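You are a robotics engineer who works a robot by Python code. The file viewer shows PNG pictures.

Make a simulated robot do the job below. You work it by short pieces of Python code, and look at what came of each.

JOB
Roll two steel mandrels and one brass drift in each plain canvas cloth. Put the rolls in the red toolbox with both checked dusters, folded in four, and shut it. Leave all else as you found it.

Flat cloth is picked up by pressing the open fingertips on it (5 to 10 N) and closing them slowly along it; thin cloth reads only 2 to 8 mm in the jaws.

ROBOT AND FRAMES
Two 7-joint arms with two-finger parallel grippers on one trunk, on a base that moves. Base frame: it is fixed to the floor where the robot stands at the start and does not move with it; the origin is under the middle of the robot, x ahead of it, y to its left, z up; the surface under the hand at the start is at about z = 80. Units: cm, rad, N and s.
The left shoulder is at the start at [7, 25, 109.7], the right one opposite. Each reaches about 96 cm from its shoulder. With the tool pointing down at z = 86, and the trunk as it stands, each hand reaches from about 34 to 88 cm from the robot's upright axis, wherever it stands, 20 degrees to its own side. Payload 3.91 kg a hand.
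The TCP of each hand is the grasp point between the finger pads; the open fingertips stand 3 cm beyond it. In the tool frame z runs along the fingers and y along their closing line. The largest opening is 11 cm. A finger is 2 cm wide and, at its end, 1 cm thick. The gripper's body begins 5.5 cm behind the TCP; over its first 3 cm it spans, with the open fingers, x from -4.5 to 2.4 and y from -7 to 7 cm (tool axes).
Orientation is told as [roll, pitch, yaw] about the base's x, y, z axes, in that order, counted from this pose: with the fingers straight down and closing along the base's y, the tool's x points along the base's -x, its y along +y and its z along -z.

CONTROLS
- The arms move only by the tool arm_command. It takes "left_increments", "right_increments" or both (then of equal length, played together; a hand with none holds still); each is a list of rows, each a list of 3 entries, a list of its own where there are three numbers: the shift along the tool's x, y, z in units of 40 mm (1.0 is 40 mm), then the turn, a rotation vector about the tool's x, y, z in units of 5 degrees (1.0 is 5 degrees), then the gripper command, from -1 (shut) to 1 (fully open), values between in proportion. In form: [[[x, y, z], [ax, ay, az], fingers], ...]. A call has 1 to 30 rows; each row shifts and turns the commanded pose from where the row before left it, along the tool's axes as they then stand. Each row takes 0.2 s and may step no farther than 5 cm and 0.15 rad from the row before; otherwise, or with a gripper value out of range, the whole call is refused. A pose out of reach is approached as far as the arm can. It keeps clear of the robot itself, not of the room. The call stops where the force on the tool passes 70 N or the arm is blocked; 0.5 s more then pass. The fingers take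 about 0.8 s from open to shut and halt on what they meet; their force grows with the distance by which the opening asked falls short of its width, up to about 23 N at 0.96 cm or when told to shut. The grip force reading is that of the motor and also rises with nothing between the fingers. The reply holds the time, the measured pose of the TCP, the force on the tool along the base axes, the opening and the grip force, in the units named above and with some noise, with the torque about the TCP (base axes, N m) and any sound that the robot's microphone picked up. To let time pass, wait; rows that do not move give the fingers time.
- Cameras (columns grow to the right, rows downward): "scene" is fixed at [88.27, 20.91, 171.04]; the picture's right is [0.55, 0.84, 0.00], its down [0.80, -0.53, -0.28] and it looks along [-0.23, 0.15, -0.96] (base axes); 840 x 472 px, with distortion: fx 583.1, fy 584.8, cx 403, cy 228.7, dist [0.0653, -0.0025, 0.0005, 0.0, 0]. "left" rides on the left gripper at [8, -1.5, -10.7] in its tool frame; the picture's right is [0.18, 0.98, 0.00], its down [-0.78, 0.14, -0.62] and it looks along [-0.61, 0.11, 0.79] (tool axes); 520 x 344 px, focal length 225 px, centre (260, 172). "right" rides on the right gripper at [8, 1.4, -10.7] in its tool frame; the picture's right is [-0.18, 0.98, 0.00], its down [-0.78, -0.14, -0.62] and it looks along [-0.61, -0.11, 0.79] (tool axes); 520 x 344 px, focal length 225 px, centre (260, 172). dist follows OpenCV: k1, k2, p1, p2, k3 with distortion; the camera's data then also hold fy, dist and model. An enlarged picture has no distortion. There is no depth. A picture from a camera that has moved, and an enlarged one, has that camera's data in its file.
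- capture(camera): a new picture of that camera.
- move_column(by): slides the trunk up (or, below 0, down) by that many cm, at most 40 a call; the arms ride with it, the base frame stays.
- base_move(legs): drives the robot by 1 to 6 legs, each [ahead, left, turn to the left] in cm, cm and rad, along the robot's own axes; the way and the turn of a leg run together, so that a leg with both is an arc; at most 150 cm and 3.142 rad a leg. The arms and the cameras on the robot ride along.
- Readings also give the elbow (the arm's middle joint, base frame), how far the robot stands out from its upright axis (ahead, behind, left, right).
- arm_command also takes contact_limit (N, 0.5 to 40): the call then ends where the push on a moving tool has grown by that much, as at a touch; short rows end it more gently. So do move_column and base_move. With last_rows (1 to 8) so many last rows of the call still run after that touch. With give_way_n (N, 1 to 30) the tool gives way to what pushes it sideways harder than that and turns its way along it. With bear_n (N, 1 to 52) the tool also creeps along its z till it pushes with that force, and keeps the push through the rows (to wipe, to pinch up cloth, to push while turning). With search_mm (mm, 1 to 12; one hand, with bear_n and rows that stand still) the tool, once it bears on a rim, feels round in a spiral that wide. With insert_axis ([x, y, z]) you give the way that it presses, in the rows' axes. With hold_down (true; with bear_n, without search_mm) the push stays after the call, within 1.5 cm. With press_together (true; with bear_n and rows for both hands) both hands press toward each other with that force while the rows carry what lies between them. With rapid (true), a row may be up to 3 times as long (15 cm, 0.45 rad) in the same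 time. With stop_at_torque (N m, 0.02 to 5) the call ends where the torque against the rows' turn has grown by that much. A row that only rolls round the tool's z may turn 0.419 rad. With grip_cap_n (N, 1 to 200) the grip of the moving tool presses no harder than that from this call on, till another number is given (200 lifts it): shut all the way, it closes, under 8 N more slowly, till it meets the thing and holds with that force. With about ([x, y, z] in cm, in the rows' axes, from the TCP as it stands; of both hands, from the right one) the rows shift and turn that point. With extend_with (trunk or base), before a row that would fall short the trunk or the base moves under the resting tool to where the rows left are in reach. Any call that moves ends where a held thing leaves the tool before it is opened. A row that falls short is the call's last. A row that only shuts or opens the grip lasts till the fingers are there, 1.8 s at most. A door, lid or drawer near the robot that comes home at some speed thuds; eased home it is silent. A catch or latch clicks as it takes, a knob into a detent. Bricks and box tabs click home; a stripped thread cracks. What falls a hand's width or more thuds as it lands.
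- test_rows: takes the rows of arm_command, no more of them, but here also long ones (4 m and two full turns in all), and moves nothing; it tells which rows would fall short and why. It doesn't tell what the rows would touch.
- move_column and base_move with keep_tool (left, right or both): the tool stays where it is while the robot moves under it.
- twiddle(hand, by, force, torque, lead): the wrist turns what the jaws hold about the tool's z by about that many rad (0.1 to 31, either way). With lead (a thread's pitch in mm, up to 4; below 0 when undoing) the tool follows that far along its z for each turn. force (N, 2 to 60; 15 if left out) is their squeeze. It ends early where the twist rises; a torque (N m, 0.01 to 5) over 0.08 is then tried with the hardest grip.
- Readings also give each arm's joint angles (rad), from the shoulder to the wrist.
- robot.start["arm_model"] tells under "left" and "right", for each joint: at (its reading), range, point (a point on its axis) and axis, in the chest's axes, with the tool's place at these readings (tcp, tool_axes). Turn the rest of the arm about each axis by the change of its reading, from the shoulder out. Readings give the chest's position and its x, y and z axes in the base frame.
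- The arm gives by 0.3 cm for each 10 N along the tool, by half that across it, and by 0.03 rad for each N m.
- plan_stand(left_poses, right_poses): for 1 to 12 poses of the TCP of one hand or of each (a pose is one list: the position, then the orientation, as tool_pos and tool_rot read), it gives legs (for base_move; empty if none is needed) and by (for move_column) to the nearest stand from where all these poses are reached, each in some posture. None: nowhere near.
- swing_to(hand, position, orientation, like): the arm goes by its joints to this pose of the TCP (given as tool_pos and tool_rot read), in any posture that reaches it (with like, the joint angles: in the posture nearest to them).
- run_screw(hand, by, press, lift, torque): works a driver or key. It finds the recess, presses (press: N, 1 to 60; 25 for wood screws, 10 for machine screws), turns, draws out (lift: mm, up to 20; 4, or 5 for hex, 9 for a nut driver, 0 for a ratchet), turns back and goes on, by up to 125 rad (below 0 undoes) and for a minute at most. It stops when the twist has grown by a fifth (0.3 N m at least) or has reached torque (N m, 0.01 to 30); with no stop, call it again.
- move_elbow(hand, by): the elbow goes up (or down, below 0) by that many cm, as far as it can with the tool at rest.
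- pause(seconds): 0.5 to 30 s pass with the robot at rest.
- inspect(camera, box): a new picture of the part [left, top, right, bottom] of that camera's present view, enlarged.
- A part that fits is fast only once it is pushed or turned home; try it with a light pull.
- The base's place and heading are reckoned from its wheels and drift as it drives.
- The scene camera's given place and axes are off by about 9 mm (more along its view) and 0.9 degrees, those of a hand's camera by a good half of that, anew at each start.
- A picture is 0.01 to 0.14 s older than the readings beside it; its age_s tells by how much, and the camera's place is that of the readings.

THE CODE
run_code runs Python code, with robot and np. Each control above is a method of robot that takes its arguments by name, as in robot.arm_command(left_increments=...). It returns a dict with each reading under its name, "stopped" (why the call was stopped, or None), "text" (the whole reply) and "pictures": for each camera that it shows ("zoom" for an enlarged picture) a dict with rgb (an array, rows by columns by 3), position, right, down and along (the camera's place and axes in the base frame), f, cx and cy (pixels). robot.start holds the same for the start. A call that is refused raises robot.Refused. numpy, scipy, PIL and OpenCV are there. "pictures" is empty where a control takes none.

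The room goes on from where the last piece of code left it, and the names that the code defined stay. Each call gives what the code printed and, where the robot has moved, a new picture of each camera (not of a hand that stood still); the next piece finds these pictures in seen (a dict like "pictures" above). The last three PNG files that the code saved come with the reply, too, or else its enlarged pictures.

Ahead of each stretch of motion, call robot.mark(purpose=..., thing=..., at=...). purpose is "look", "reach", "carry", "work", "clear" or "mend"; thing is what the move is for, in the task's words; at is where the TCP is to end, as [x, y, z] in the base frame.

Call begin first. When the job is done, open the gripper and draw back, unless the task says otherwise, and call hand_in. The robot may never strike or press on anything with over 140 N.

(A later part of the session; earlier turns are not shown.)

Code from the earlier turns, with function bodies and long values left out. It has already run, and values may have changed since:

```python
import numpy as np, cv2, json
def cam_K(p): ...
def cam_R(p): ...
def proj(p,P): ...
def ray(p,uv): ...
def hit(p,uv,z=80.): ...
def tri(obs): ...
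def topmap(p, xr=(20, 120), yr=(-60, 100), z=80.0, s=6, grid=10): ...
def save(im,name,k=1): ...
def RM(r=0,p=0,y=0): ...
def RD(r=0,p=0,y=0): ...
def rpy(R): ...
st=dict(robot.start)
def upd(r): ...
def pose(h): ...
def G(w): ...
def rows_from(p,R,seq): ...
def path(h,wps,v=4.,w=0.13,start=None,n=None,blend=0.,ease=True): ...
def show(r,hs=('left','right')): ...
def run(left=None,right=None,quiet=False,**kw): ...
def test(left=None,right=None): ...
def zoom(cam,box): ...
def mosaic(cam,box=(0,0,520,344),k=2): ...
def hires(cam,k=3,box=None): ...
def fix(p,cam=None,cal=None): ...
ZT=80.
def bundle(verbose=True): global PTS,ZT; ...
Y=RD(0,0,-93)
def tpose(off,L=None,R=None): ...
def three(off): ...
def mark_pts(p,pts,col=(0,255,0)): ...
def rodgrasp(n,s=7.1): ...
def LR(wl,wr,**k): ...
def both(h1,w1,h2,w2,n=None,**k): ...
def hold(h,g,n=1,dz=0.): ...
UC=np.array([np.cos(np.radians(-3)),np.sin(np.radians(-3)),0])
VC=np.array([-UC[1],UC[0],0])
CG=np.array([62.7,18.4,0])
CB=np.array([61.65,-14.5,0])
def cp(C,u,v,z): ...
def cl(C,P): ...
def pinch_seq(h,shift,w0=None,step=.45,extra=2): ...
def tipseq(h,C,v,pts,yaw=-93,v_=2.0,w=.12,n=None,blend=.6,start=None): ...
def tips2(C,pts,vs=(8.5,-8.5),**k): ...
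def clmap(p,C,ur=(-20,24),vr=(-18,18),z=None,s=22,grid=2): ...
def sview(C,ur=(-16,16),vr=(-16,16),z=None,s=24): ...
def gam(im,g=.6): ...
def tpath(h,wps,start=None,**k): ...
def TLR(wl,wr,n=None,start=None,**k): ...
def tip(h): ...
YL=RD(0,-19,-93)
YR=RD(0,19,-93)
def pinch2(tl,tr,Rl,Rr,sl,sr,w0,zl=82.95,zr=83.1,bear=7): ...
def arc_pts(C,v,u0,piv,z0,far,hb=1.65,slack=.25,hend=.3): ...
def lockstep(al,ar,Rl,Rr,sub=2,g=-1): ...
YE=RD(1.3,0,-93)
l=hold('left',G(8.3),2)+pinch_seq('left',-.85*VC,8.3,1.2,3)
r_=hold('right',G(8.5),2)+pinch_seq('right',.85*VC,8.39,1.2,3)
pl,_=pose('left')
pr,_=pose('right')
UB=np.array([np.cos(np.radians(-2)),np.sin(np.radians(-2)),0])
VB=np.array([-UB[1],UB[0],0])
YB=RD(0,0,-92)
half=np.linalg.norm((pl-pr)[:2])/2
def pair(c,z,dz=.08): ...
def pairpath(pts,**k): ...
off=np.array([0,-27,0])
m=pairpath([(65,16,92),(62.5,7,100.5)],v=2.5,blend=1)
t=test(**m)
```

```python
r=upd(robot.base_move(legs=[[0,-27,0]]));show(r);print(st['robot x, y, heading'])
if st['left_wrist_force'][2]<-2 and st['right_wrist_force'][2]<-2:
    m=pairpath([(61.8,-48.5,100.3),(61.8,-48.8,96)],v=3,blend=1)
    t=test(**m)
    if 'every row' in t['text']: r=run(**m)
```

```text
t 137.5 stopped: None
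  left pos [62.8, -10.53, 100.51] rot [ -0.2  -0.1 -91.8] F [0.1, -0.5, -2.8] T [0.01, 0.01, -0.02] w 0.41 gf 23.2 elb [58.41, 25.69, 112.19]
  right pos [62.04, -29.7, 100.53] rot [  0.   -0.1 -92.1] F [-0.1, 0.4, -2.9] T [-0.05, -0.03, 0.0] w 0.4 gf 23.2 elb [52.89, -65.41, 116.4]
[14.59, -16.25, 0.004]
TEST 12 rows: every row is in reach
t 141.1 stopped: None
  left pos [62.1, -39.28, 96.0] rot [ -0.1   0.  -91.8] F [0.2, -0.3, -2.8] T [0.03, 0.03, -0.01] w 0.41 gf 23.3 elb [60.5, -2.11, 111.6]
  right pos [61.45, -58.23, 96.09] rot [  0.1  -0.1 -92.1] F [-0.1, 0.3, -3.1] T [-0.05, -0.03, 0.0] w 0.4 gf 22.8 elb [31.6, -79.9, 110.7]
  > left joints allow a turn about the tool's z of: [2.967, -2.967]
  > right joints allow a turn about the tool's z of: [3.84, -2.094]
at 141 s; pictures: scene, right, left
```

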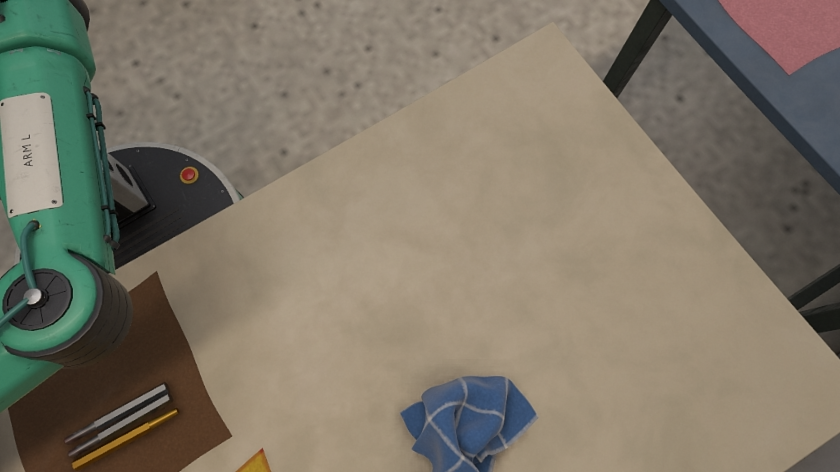

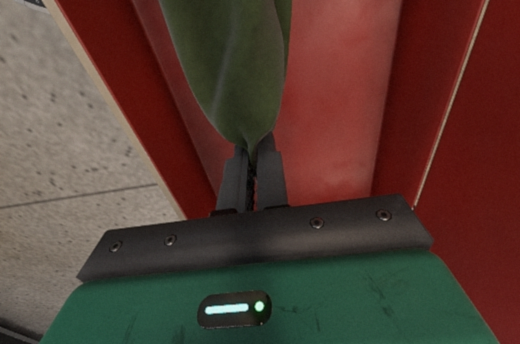

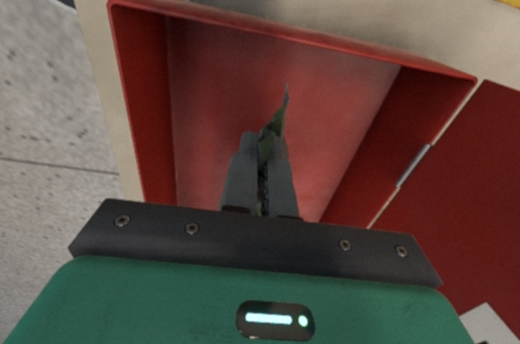

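```python
L=fix(seen['left'],'left');R_=fix(seen['right'],'right')
print('rim',np.round(hit(L,[(110,1),(476,80),(143,200),(372,222)],90.),1),'floor',np.round(hit(L,[(166,15),(402,66),(177,200),(320,218)],79.9),1))
print('right: rim',np.round(hit(R_,[(62,0),(186,218),(483,0),(411,204)],90.),1),'floor',np.round(hit(R_,[(394,0),(371,195)],79.9),1))
```

```text
rim [[ 52.2 -32.7  90. ]
 [ 76.9 -33.5  90. ]
 [ 51.3 -49.6  90. ]
 [ 76.6 -49.3  90. ]] floor [[ 52.  -34.   79.9]
 [ 77.3 -34.8  79.9]
 [ 51.1 -60.   79.9]
 [ 76.3 -60.7  79.9]]
right: rim [[ 52.  -47.9  90. ]
 [ 51.  -67.8  90. ]
 [ 76.6 -53.4  90. ]
 [ 75.6 -71.1  90. ]] floor [[ 76.  -53.4  79.9]
 [ 75.9 -79.7  79.9]]
at 141 s; pictures: none, as the robot has not moved
```

```python
m=pairpath([(61.5,-48.8,89.3),(64.5,-48.9,86.3),(68,-49,84.7),(69.6,-49.1,84.4)],v=1.6,blend=.6)
t=test(**m)
if 'every row' in t['text']:
    r=run(**m)
    save(gam(np.hstack([zoom('left',[170,60,350,180])['rgb'],zoom('right',[130,0,410,185])['rgb']])),'a.png',1.2)
```

```text
TEST 12 rows: every row is in reach
t 144.0 stopped: None
  left pos [69.84, -39.59, 84.45] rot [  0.2  -0.1 -92.2] F [-1.1, 0.0, 0.0] T [-0.01, 0.06, -0.02] w 0.41 gf 23.4 elb [59.9, -3.62, 106.0]
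  right pos [69.17, -58.55, 84.53] rot [  0.1   0.  -92. ] F [-0.8, 0.4, -0.7] T [-0.03, -0.01, 0.01] w 0.4 gf 23.0 elb [37.7, -77.82, 109.01]
  > left joints allow a turn about the tool's z of: [2.618, -3.316]
  > right joints allow a turn about the tool's z of: [3.84, -1.92]
at 144 s; pictures: scene, right, left, a.png
```

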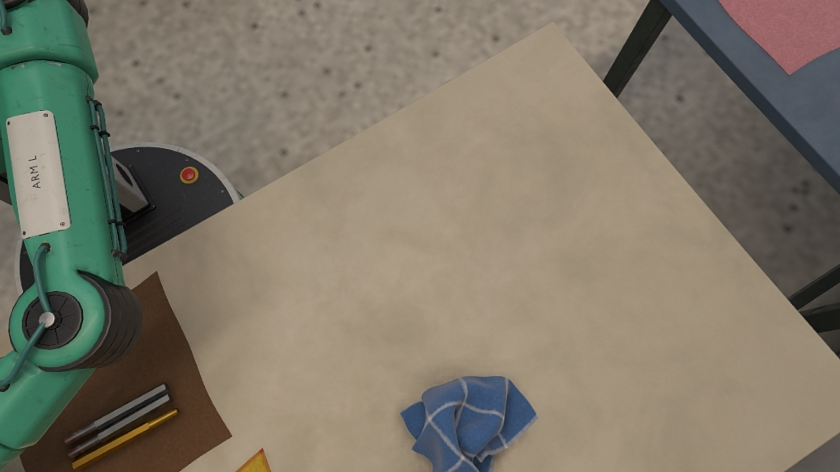

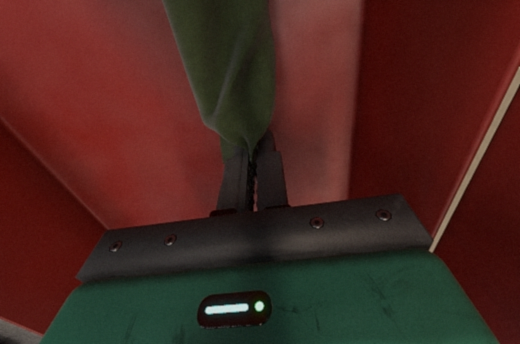

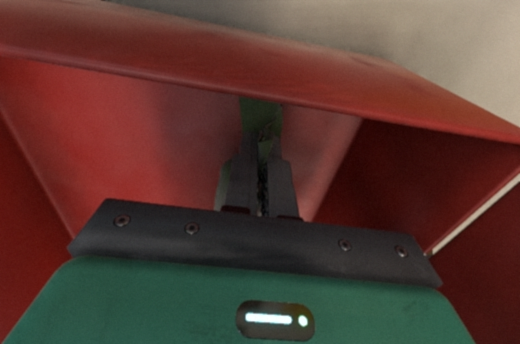

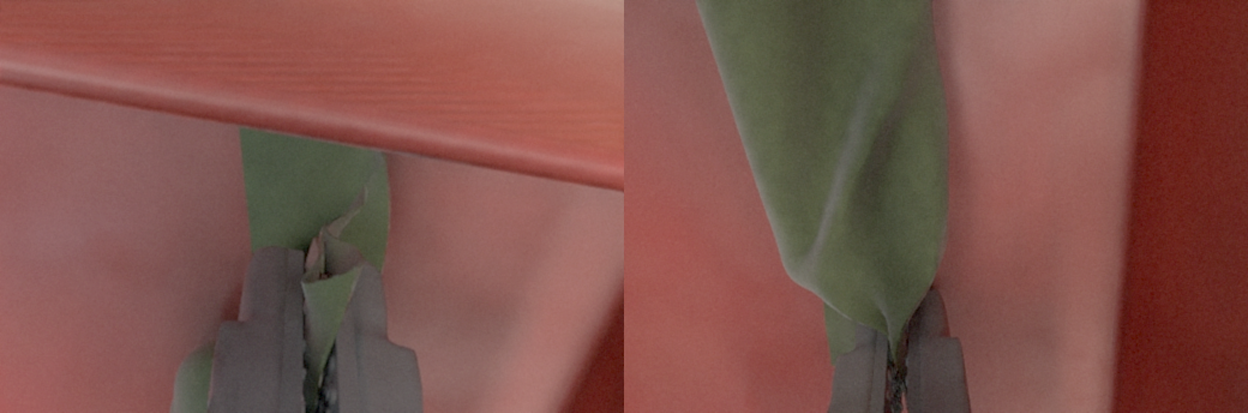

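```python
pl,_=pose('left');pr,_=pose('right')
robot.mark(purpose='clear',thing='green roll in the toolbox',at=[67,-38,96])
d=np.array([-.5,0,-.5])
a=dict(left=[(pl+d*.6,YB,-1),(pl+d,YB,G(1.5)),(pl+d+[0,0,.15],YB,G(3.0)),(pl+d+[0,0,.4],YB,G(3.4))],right=[(pr+d*.6,YB,-1),(pr+d,YB,G(1.5)),(pr+d+[0,0,.15],YB,G(3.0)),(pr+d+[0,0,.4],YB,G(3.4))])
b=dict(left=path('left',[(pl+d+[0,0,6],YB,None),(pl+d+[-1,1,13],YB,None)],start=a['left'][-1],n=7),right=path('right',[(pr+d+[0,0,6],YB,None),(pr+d+[-1,1,13],YB,None)],start=a['right'][-1],n=7))
r=run(**{h:a[h]+b[h] for h in a})
save(gam(np.hstack([zoom('left',[170,70,370,202])['rgb'],zoom('right',[130,0,410,185])['rgb']])),'a.png',1.4)
```

```text
t 146.7 stopped: None
  left pos [68.47, -38.65, 96.93] rot [  0.    0.  -92.2] F [0.0, 0.1, -0.2] T [-0.01, -0.01, 0.0] w 3.4 gf 0.1 elb [60.4, -2.31, 112.3]
  right pos [67.79, -57.6, 97.04] rot [ -0.1   0.1 -92.1] F [-0.1, 0.0, 0.3] T [0.0, -0.01, 0.0] w 3.4 gf 0.1 elb [37.0, -78.0, 111.71]
  > left joints allow a turn about the tool's z of: [2.793, -3.142]
  > right joints allow a turn about the tool's z of: [3.84, -2.094]
at 147 s; pictures: scene, right, left, a.png
```

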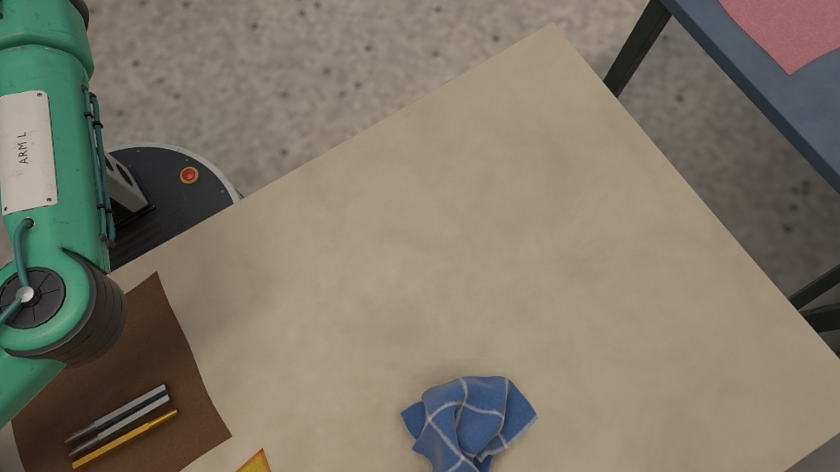

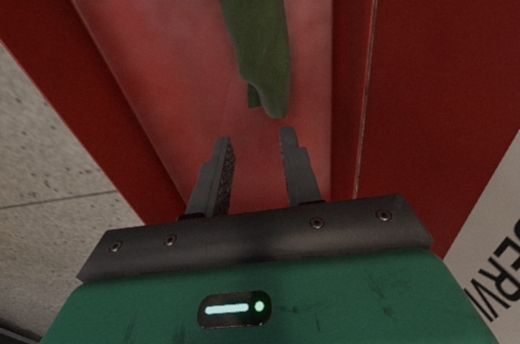

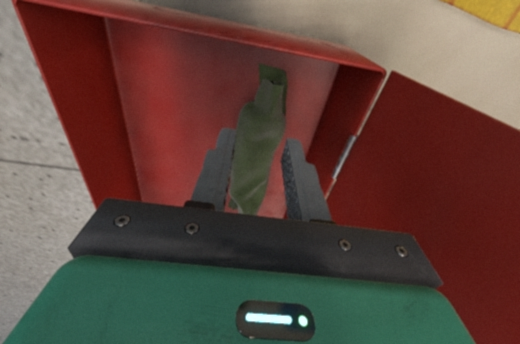

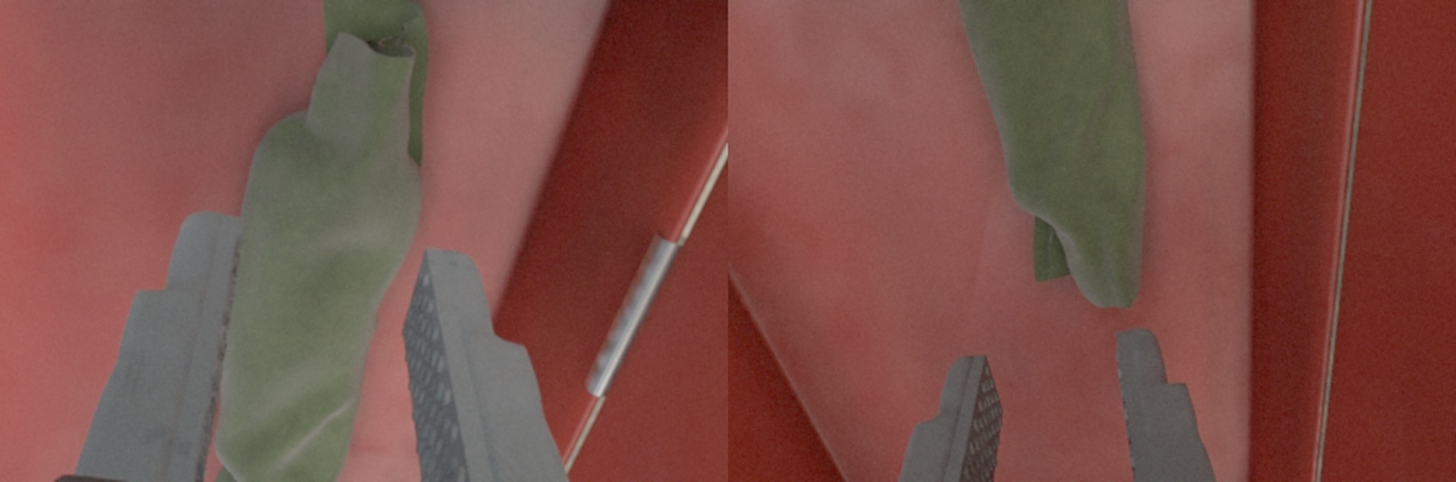

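```python
GL=fix(hires('left',3,(170,40,370,230)));GR=fix(hires('right',3,(170,0,370,150)))
a=topmap(GL,(60,78),(-66,-32),z=81.2,s=22,grid=2);b=topmap(GR,(60,78),(-66,-32),z=81.2,s=22,grid=2)
save(gam(np.vstack([a,b])),'a.png')
save(gam(np.hstack([zoom('left',[230,55,316,112])['rgb'],zoom('right',[222,70,308,127])['rgb']]),.5),'b.png',1.3)
```

```text
at 147 s; pictures: a.png, b.png
```

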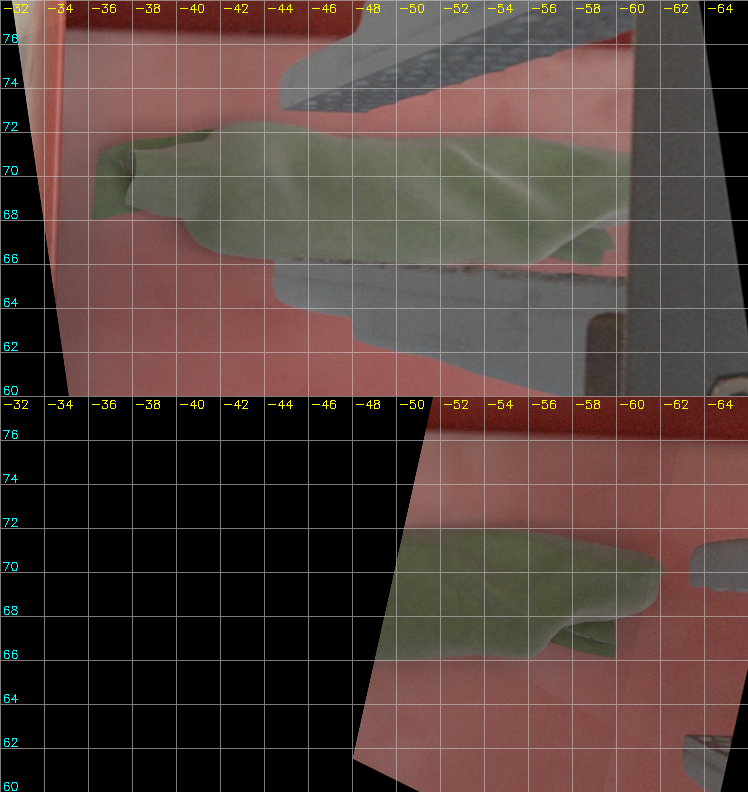

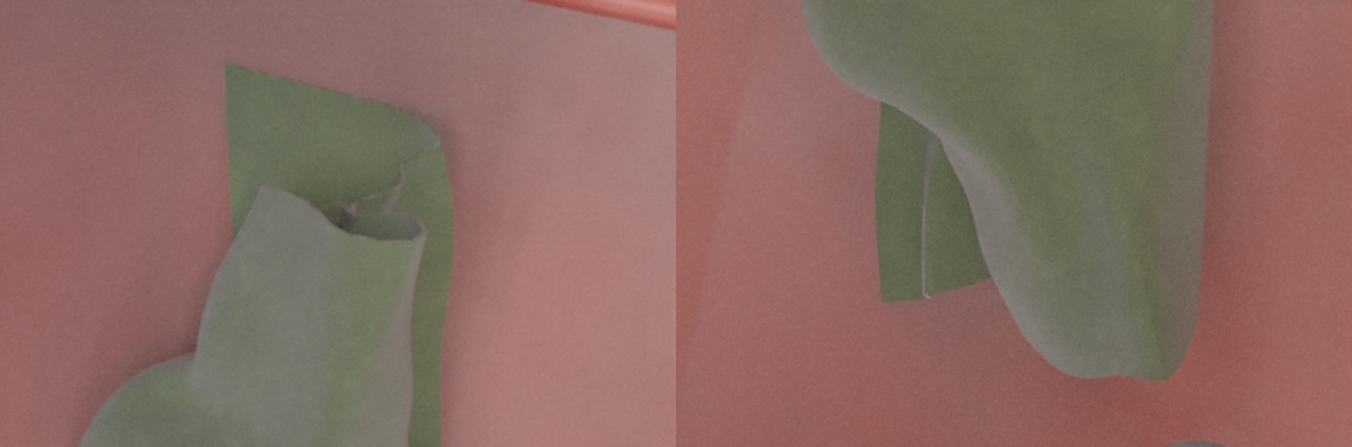

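```python
hl=cp(CB,11.7,8.3,0);hr=cp(CB,11.7,-8.7,0)
m=LR([(hl+[-1,-3,96],Y,G(3.3)),(hl+[0,0,91],Y,None),(hl+[0,0,85],Y,None)],[(hr+[-1,-4,96.5],Y,G(3.3)),(hr+[0,0,91],Y,None),(hr+[0,0,85.1],Y,None)],blend=.7)
t=test(**m)
if 'every row' in t['text']:
    robot.mark(purpose='reach',thing='far edge of the brown canvas cloth',at=(hl+[0,0,83]).tolist())
    r=run(**m)
    save(np.hstack([clmap(fix(zoom('left',[110,30,390,215]),'left'),CB,(0,18),(1,16),s=34,grid=1),clmap(fix(zoom('right',[90,20,370,205]),'right'),CB,(0,18),(-16,-1),s=34,grid=1)]),'a.png')
```

```text
TEST 12 rows: every row is in reach
t 150.2 stopped: None
  left pos [73.7, -6.73, 85.04] rot [ -0.1   0.1 -92.8] F [0.1, 0.2, -0.1] T [-0.04, 0.01, 0.0] w 3.4 gf 0.0 elb [57.7, 26.8, 105.61]
  right pos [72.72, -23.79, 85.09] rot [ -0.3   0.1 -92.6] F [-0.1, 0.0, -0.1] T [0.01, -0.01, 0.01] w 3.4 gf 0.0 elb [58.29, -57.81, 108.51]
  > left joints allow a turn about the tool's z of: [2.443, -3.491]
  > right joints allow a turn about the tool's z of: [3.316, -2.618]
at 150 s; pictures: scene, right, left, a.png
```

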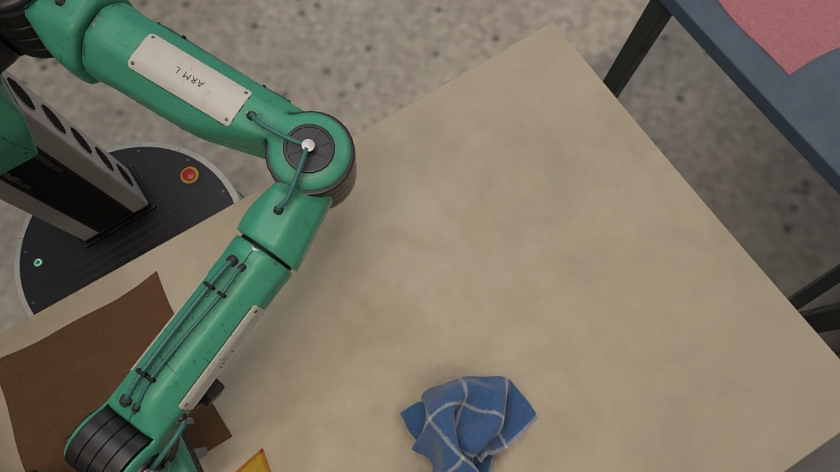

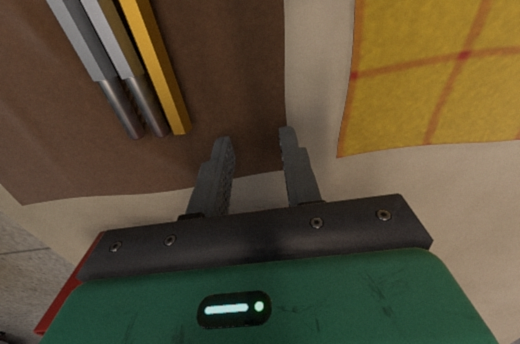

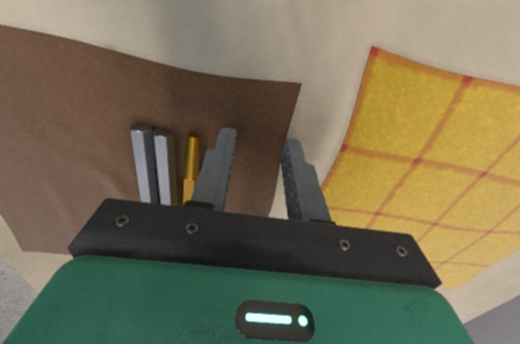

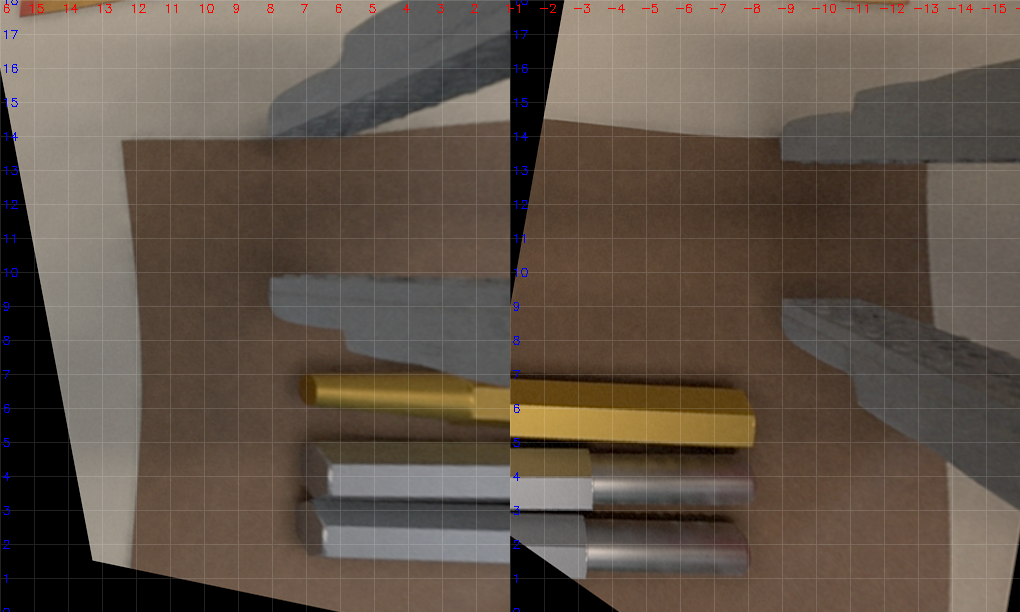

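```python
robot.mark(purpose='work',thing='pinch the far edge of the brown canvas cloth',at=cp(CB,10.1,8.2,82.9).tolist())
r=pinch2(cp(CB,11.45,8.2,0),cp(CB,11.45,-8.8,0),Y,Y,-1.4*UC,-1.4*UC,3.3,bear=7.5)
save(gam(np.hstack([zoom('left',[170,60,350,180])['rgb'],zoom('right',[170,60,350,180])['rgb']])),'a.png')
```

```text
t 154.0 stopped: None
  left pos [72.27, -6.93, 82.89] rot [  0.3   0.  -92.8] F [1.8, -0.4, 7.3] T [0.02, 0.03, -0.01] w 0.25 gf 3.4 elb [57.3, 27.2, 104.19]
  right pos [71.34, -23.79, 83.07] rot [  0.5   0.2 -93.1] F [1.5, 0.1, 8.1] T [0.01, -0.04, 0.0] w 0.41 gf 3.5 elb [58.0, -58.19, 107.4]
  > left joints allow a turn about the tool's z of: [2.618, -3.491]
  > right joints allow a turn about the tool's z of: [3.316, -2.618]
at 154 s; pictures: scene, right, left, a.png
```

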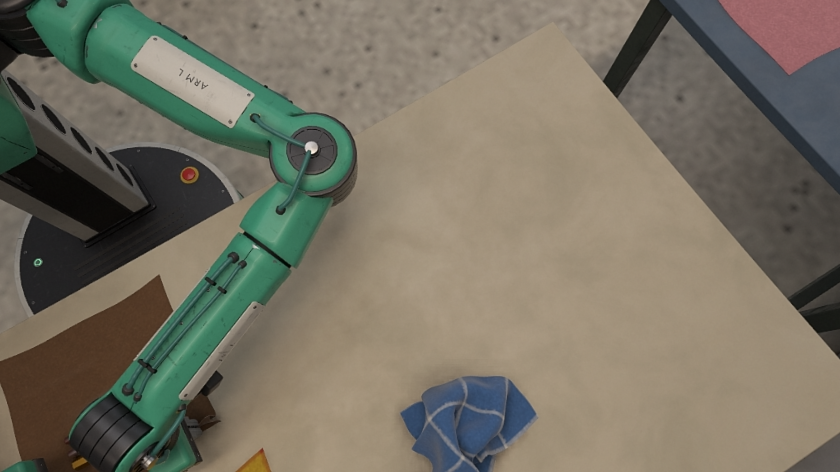

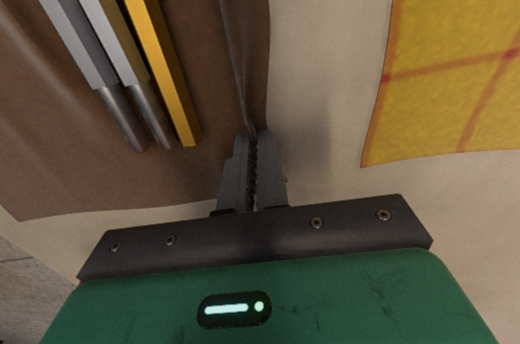

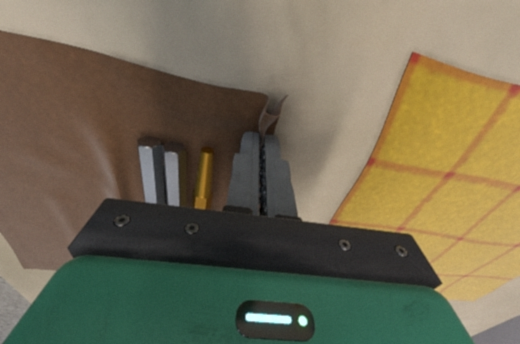

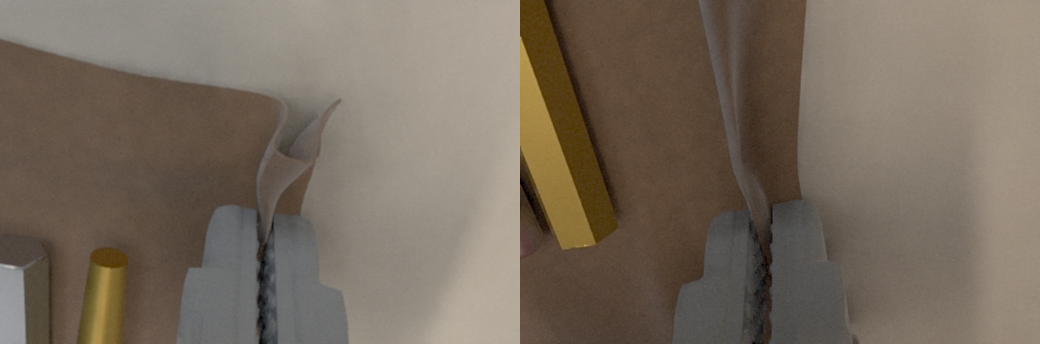

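```python
def pinch_seq(h,shift,w0=None,step=.45,extra=2):
    p,R=pose(h);w0=w0 or st[h+'_gripper_width']
    n=max(int(np.ceil((w0-1.05)/step)),1);ws=list(np.linspace(w0,1.05,n+1)[1:])+[0,0];out=[]
    fr=[(w0-w)/w0 for w in ws];fr[-2]=(fr[-3]+1)/2
    for w,f in zip(ws,fr): out.append((p+np.array(shift)*f,R,G(w)))
    return out+[out[-1]]*(extra-1)
r=run(left=hold('left',G(.85),1,.03)+hold('left',-1,2,.1),right=hold('right',G(.9),1,.03)+hold('right',-1,2,.1))
if st['left_finger_force']>20 and st['right_finger_force']>20 and st['left_gripper_width']>.1 and st['right_gripper_width']>.1:
    m=tips2(CB,[(9.8,1.3,4,None),(8.8,2.5,12,None),(7.0,3.2,22,None),(5.0,3.1,32,None),(3.2,2.7,40,None),(1.5,2.3,45,None)],vs=(8.1,-8.8),v_=1.1)
    t=test(**m)
    if 'every row' in t['text']:
        robot.mark(purpose='work',thing='fold the brown cloth edge over the rods',at=m['left'][-1][0].tolist())
        r=run(**m)
        im,_=sview(CB,(-6,12),z=ZT+1.4);save(im,'a.png')
```

```text
t 160.8 stopped: None
  left pos [72.18, -6.93, 82.89] rot [  0.1   0.  -92.8] F [0.1, -1.1, 6.2] T [-0.02, 0.06, 0.0] w 0.22 gf 11.4 elb [57.3, 27.2, 104.19]
  right pos [71.23, -23.84, 83.08] rot [  0.4   0.2 -93.1] F [0.5, 0.6, 4.1] T [0.08, -0.01, 0.01] w 0.22 gf 8.9 elb [58.0, -58.31, 107.39]
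  > left joints allow a turn about the tool's z of: [2.618, -3.491]
  > right joints allow a turn about the tool's z of: [3.316, -2.618]
at 161 s; pictures: scene
```

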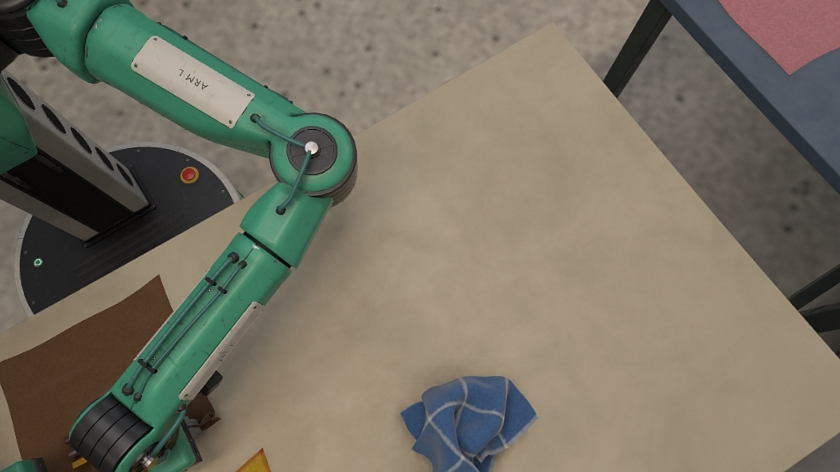

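```python
print(r['text'][-600:])
m=tips2(CB,[(9.8,1.3,4,None),(8.8,2.5,12,None),(7.0,3.2,22,None),(5.0,3.1,32,None),(3.2,2.7,40,None),(1.5,2.3,45,None)],vs=(8.1,-8.8),v_=1.1)
t=test(**m)
if 'every row' in t['text']:
    robot.mark(purpose='work',thing='fold the brown cloth edge over the rods',at=m['left'][-1][0].tolist())
    r=run(**m)
    im,_=sview(CB,(-6,12),z=ZT+1.4);save(im,'a.png')
```

```text
t_wrist_force: [0.5, 0.6, 4.1]
right_wrist_torque: [0.08, -0.01, 0.01]
right_gripper_width: 0.22
right_finger_force: 8.9
right_joint angles: [1.517, 0.496, -1.689, 1.759, -1.655, 1.431, -0.244]
right_elbow: [58.0, -58.31, 107.39]
left joints allow a turn about the tool's z of: [2.618, -3.491]
right joints allow a turn about the tool's z of: [3.316, -2.618]
trunk travel left (down, up): [-53.1, 40.9]
robot x, y, heading: [14.59, -16.24, 0.004]
stands out: [63.0, 29.0, 50.0, 49.0]
chest position: [15.4, -15.98, 109.54]
chest axes: [[1.0, -0.0019, -0.0036], [0.0019, 1.0, 0.0], [0.0036, 0.0, 1.0]]
TEST 11 rows: every row is in reach
t 164.0 stopped: None
  left pos [61.43, -6.31, 84.13] rot [ 44.6   0.  -93.4] F [0.6, -0.2, -0.5] T [-0.05, -0.03, -0.07] w 0.22 gf 11.5 elb [54.98, 30.5, 102.11]
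  right pos [60.62, -23.22, 84.29] rot [ 44.8  -0.2 -93. ] F [0.4, 0.1, -0.7] T [0.0, 0.02, 0.06] w 0.22 gf 9.4 elb [58.9, -56.31, 107.28]
  > left joints allow a turn about the tool's z of: [4.014, -4.363]
  > right joints allow a turn about the tool's z of: [2.967, -4.189]
at 164 s; pictures: scene, right, left, a.png
```

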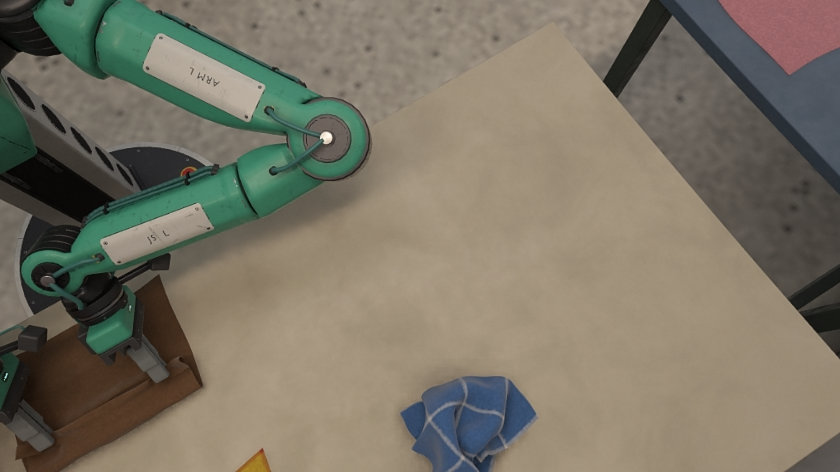

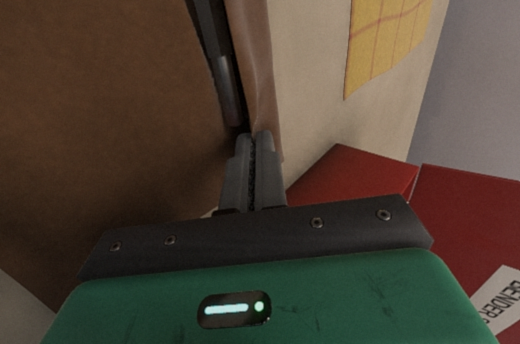

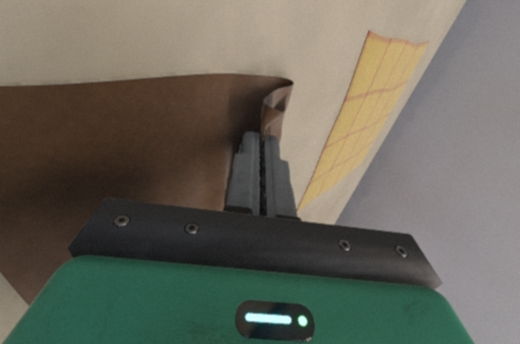

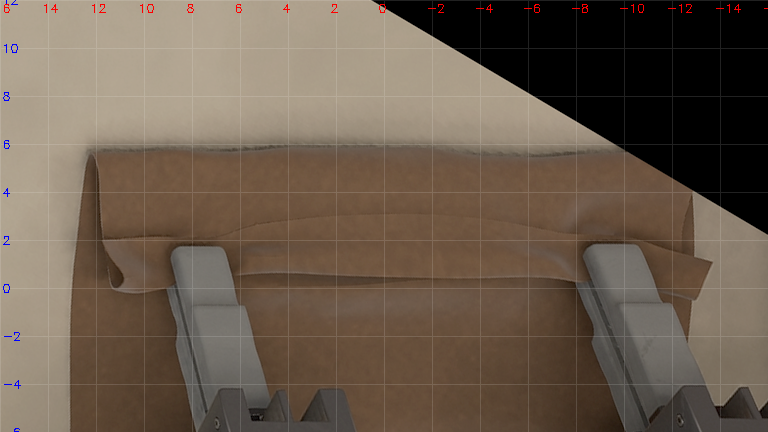

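```python
robot.mark(purpose='clear',thing='edge of the brown canvas cloth',at=cp(CB,-2,8,87).tolist())
a=tips2(CB,[(1.4,2.5,45,1.5)],vs=(8.1,-8.8),n=2)
b=TLR([(cp(CB,-.6,8.1,83.2),RD(38,0,-93),G(1.7)),(cp(CB,-.3,7,84.8),RD(24,-6,-93),G(1.2)),(cp(CB,4.6,4.3,84.2),RD(4,-17,-93),-1),(cp(CB,5.6,3.9,83),YL,None),(cp(CB,5.6,3.9,81.9),YL,None)],
      [(cp(CB,-.6,-8.8,83.3),RD(38,0,-93),G(1.7)),(cp(CB,-.3,-7.7,84.9),RD(24,6,-93),G(1.2)),(cp(CB,4.6,-5,84.3),RD(4,17,-93),-1),(cp(CB,5.6,-4.7,83.1),YR,None),(cp(CB,5.6,-4.7,82.1),YR,None)],v=1.6,blend=.5,start={h:a[h][-1] for h in a})
m={h:a[h]+b[h] for h in a}
t=test(**m)
if 'every row' in t['text']:
    r=run(left=m['left'][:5],right=m['right'][:5],quiet=True)
    robot.mark(purpose='reach',thing='doubled-back edge of the brown canvas cloth',at=m['left'][-1][0].tolist())
    r=run(left=m['left'][5:],right=m['right'][5:])
    print(tip('left'),tip('right'))
    save(gam(np.hstack([zoom('left',[140,0,380,160])['rgb'],zoom('right',[140,0,380,160])['rgb']])),'a.png')
```

```text
TEST 12 rows: every row is in reach
t 167.8 stopped: None
  left pos [67.48, -9.95, 84.74] rot [ -0.3 -19.  -92.6] F [0.1, 0.1, -0.2] T [-0.02, 0.0, 0.0] w 0.0 gf 16.3 elb [54.6, 30.99, 101.9]
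  right pos [66.98, -20.47, 84.93] rot [ -0.2  19.  -93.2] F [-0.3, -0.4, 0.1] T [0.03, -0.03, 0.01] w 0.0 gf 16.9 elb [55.69, -62.1, 105.09]
  > left joints allow a turn about the tool's z of: [2.618, -3.316]
  > right joints allow a turn about the tool's z of: [3.142, -2.793]
[ 67.42083068 -10.92611452  81.90385835] [ 67.02278641 -19.49590646  82.09286921]
at 168 s; pictures: scene, right, left, a.png
```

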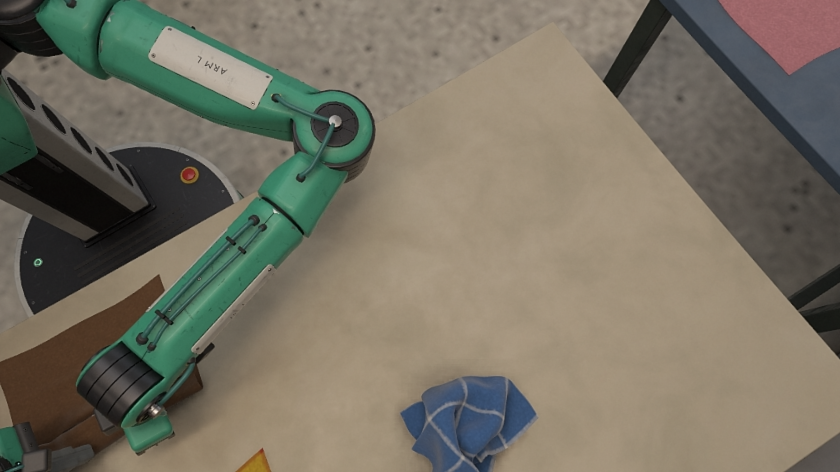

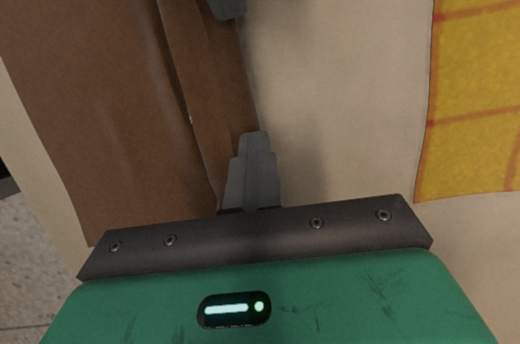

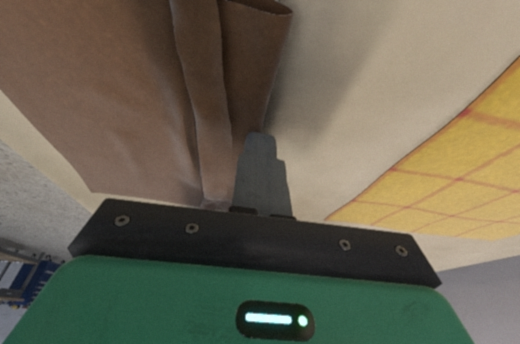

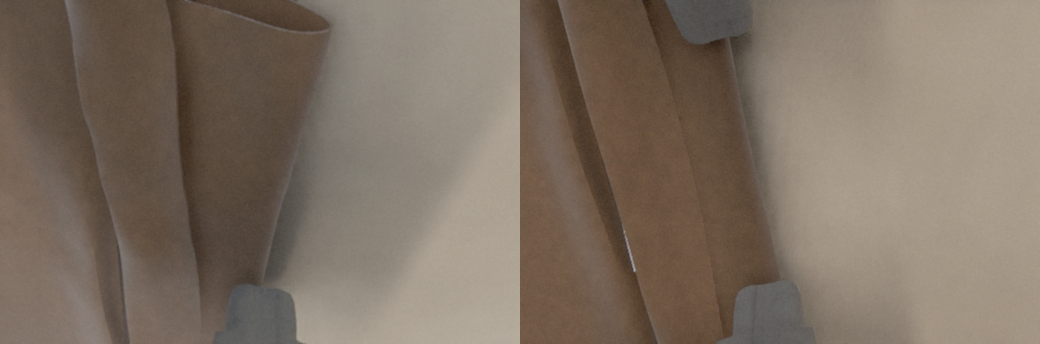

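```python
m=TLR([(cp(CB,5.0,3.9,81.76),YL,-1),(cp(CB,-2.4,3.9,81.72),YL,-1)],[(cp(CB,5.0,-4.7,81.97),YR,-1),(cp(CB,-2.4,-4.7,81.93),YR,-1)],v=.85)
robot.mark(purpose='work',thing='smooth the brown cloth edge over the last rod',at=m['left'][-1][0].tolist())
r=run(**m)
m=TLR([(cp(CB,-6,5.6,83.3),RD(0,-11,-93),G(3.3)),(cp(CB,-10.6,8.1,82.7),Y,None),(cp(CB,-11,8.1,81.7),Y,None)],[(cp(CB,-6,-6.4,83.4),RD(0,11,-93),G(3.3)),(cp(CB,-10.8,-8.9,82.8),Y,None),(cp(CB,-11.2,-8.9,81.8),Y,None)],v=2.2,blend=.6)
t=test(**m)
if 'every row' in t['text']:
    robot.mark(purpose='reach',thing='near edge of the brown canvas cloth',at=cp(CB,-11,8.1,83).tolist())
    r=run(**m)
    a=np.hstack([clmap(fix(zoom(h,[180,20,520,245]),h),CB,(-17,9),(v-7,v+7),s=24,grid=1) for h,v in (('left',8.1),('right',-8.9))])
    im,_=sview(CB,(-17,9),z=ZT+.8);save(np.hstack([a,im]),'a.png')
```

```text
t 170.4 stopped: None
  left pos [59.52, -9.45, 84.55] rot [  0.2 -19.2 -93.2] F [0.4, 0.2, 0.1] T [-0.02, 0.03, -0.03] w 0.0 gf 16.9 elb [52.9, 33.2, 101.5]
  right pos [58.94, -20.02, 84.76] rot [ -0.2  19.  -93.2] F [-0.2, -0.4, 0.1] T [0.03, -0.02, 0.0] w 0.0 gf 17.5 elb [54.99, -63.11, 104.5]
  > left joints allow a turn about the tool's z of: [2.793, -3.142]
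  > right joints allow a turn about the tool's z of: [2.967, -2.967]
TEST 6 rows: every row is in reach
t 172.3 stopped: None
  left pos [51.14, -5.85, 84.74] rot [  0.    0.2 -93.2] F [0.3, 0.1, 0.0] T [-0.02, 0.03, 0.0] w 3.35 gf 0.0 elb [55.1, 30.89, 103.79]
  right pos [50.06, -22.92, 84.82] rot [  0.5   0.2 -92.7] F [0.0, -0.3, -0.3] T [0.04, 0.0, 0.01] w 3.35 gf 0.1 elb [57.58, -59.02, 107.29]
  > left joints allow a turn about the tool's z of: [3.142, -2.967]
  > right joints allow a turn about the tool's z of: [2.793, -3.316]
at 172 s; pictures: scene, right, left, a.png
```

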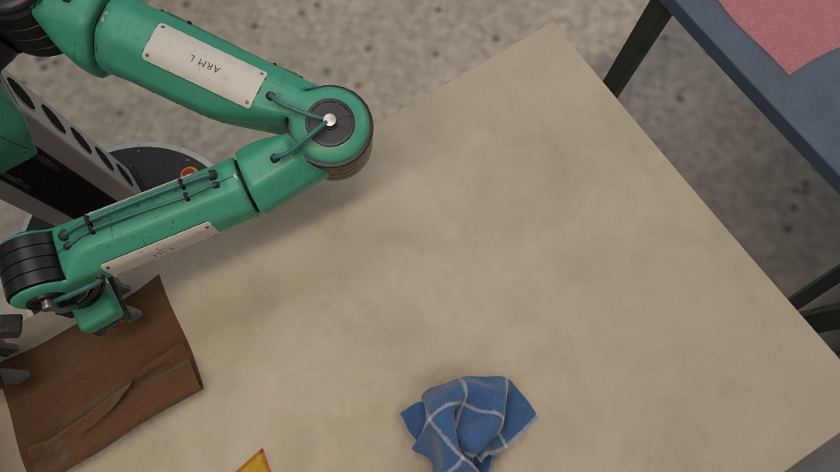

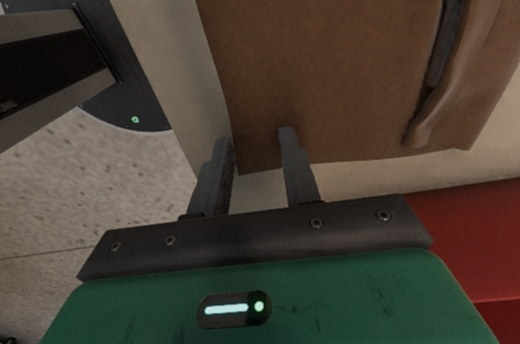

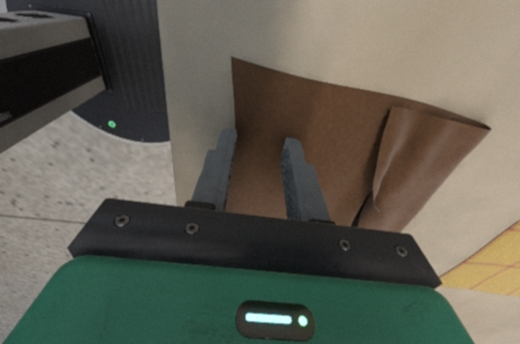

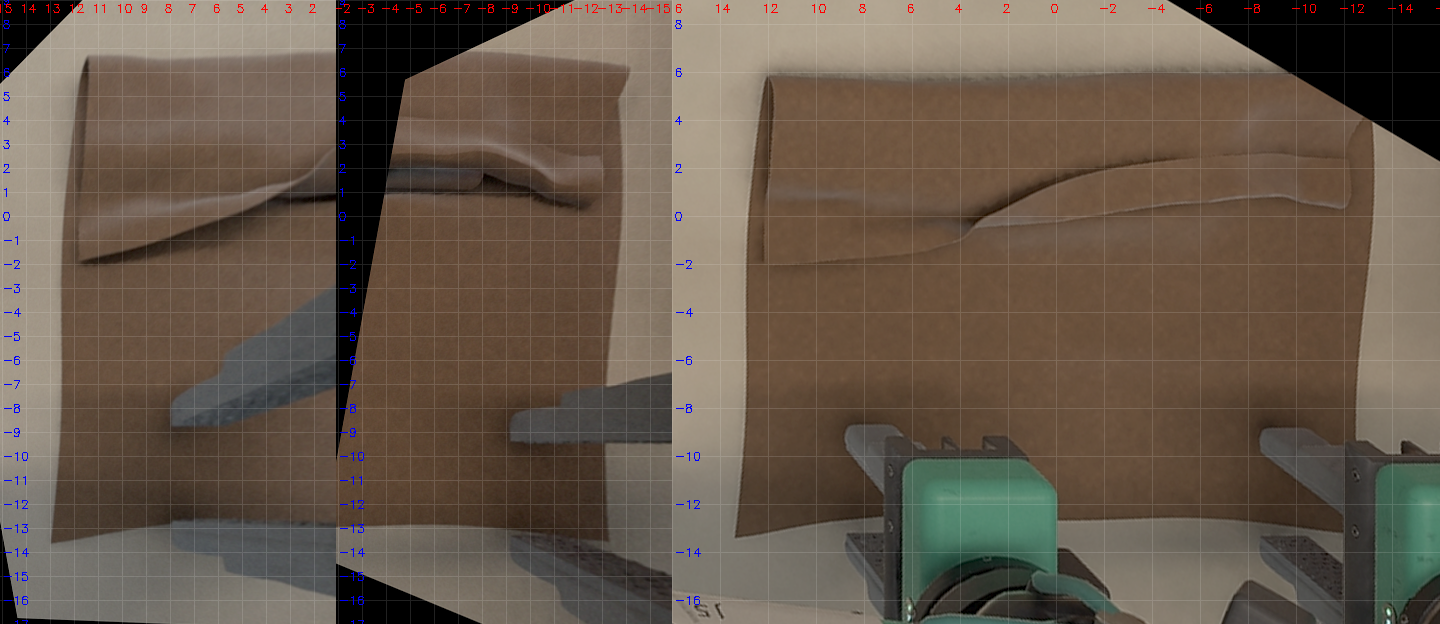

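```python
robot.mark(purpose='work',thing='pinch the near edge of the brown canvas cloth',at=cp(CB,-9,8.1,82.9).tolist())
r=pinch2(cp(CB,-10.45,8.1,0),cp(CB,-10.65,-8.9,0),Y,Y,1.4*UC,1.4*UC,3.3,bear=7)
save(gam(np.hstack([zoom('left',[170,60,350,180])['rgb'],zoom('right',[170,60,350,180])['rgb']])),'a.png')
```

```text
t 175.7 stopped: None
  left pos [52.97, -6.0, 82.98] rot [ -0.4  -0.2 -92.9] F [-1.3, -0.3, 7.5] T [0.02, 0.09, 0.0] w 0.2 gf 22.6 elb [54.8, 31.1, 102.82]
  right pos [51.81, -22.81, 83.1] rot [ -0.2   0.2 -92.9] F [-1.9, 0.5, 7.4] T [0.07, 0.01, 0.0] w 0.23 gf 3.3 elb [57.41, -59.31, 106.31]
  > left joints allow a turn about the tool's z of: [3.142, -2.967]
  > right joints allow a turn about the tool's z of: [2.793, -3.316]
at 176 s; pictures: scene, right, left, a.png
```

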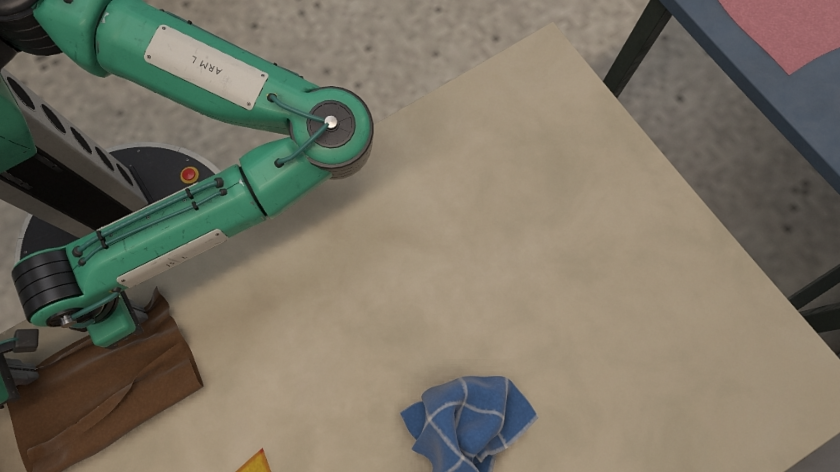

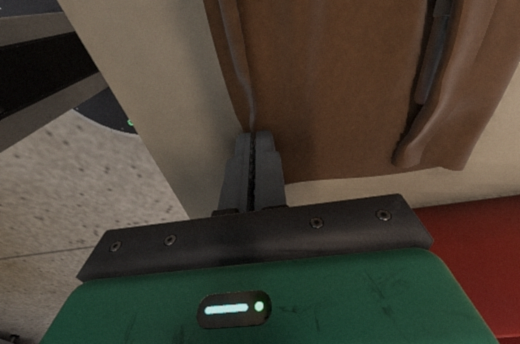

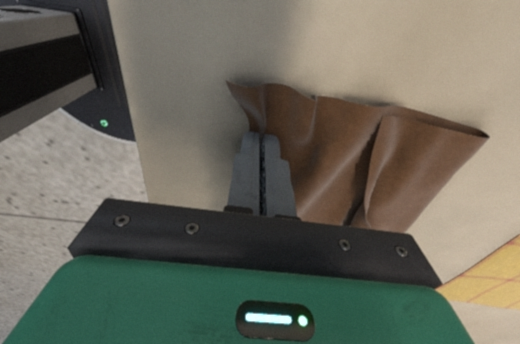

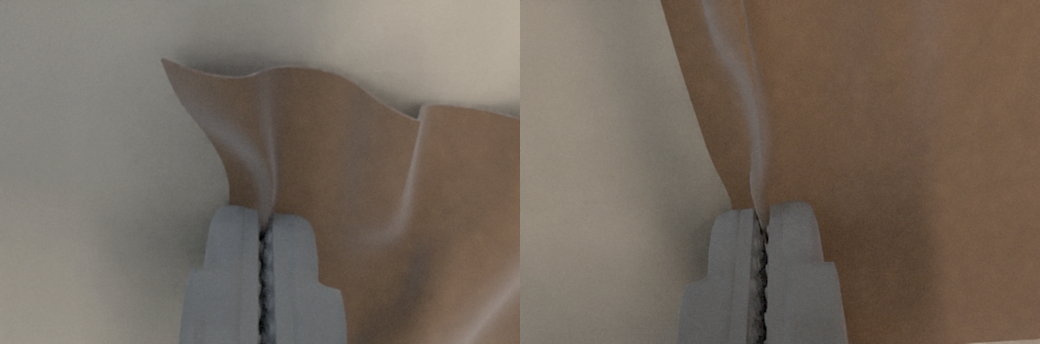

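```python
ul=cl(CB,tip('left'))[0];ur=cl(CB,tip('right'))[0];print(ul,ur)
al=arc_pts(CB,8.1,ul[0]-1.0,.55,79.97,5.3)[:-1];ar=arc_pts(CB,-8.9,ur[0],.55,80.1,5.3)[:-1]
al[0]=cp(CB,ul[0]+.2,8.1,82.0)
m=lockstep(al,ar,Y,Y)
t=test(**m)
if 'every row' in t['text']:
    robot.mark(purpose='work',thing='wrap the long end of the brown cloth over the rods',at=m['left'][-1][0].tolist())
    r=run(**m,grip_cap_n=22)
    print(cl(CB,tip('left')),cl(CB,tip('right')))
    a=np.hstack([clmap(fix(zoom(h,[90,20,370,205]),h),CB,(-3,14),(v-7,v+7),z=ZT+.8,s=34,grid=1) for h,v in (('left',8.1),('right',-7.5))]);save(a,'a.png')
```

```text
[-9.13  8.03] [-9.4 -8.8]
TEST 16 rows: every row is in reach
t 179.5 stopped: None
  left pos [71.41, -6.81, 84.75] rot [  0.3   0.2 -92.9] F [-0.1, -0.3, -0.1] T [-0.04, 0.0, 0.0] w 0.2 gf 22.9 elb [57.21, 27.5, 104.49]
  right pos [69.87, -23.87, 84.83] rot [  0.1  -0.2 -93. ] F [-0.2, 0.0, 0.0] T [0.07, -0.03, 0.0] w 0.22 gf 2.6 elb [57.79, -58.81, 107.79]
  > left joints allow a turn about the tool's z of: [2.618, -3.491]
  > right joints allow a turn about the tool's z of: [3.142, -2.793]
[[9.36 8.2 ]] [[ 8.71 -8.94]]
at 179 s; pictures: scene, right, left, a.png
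```

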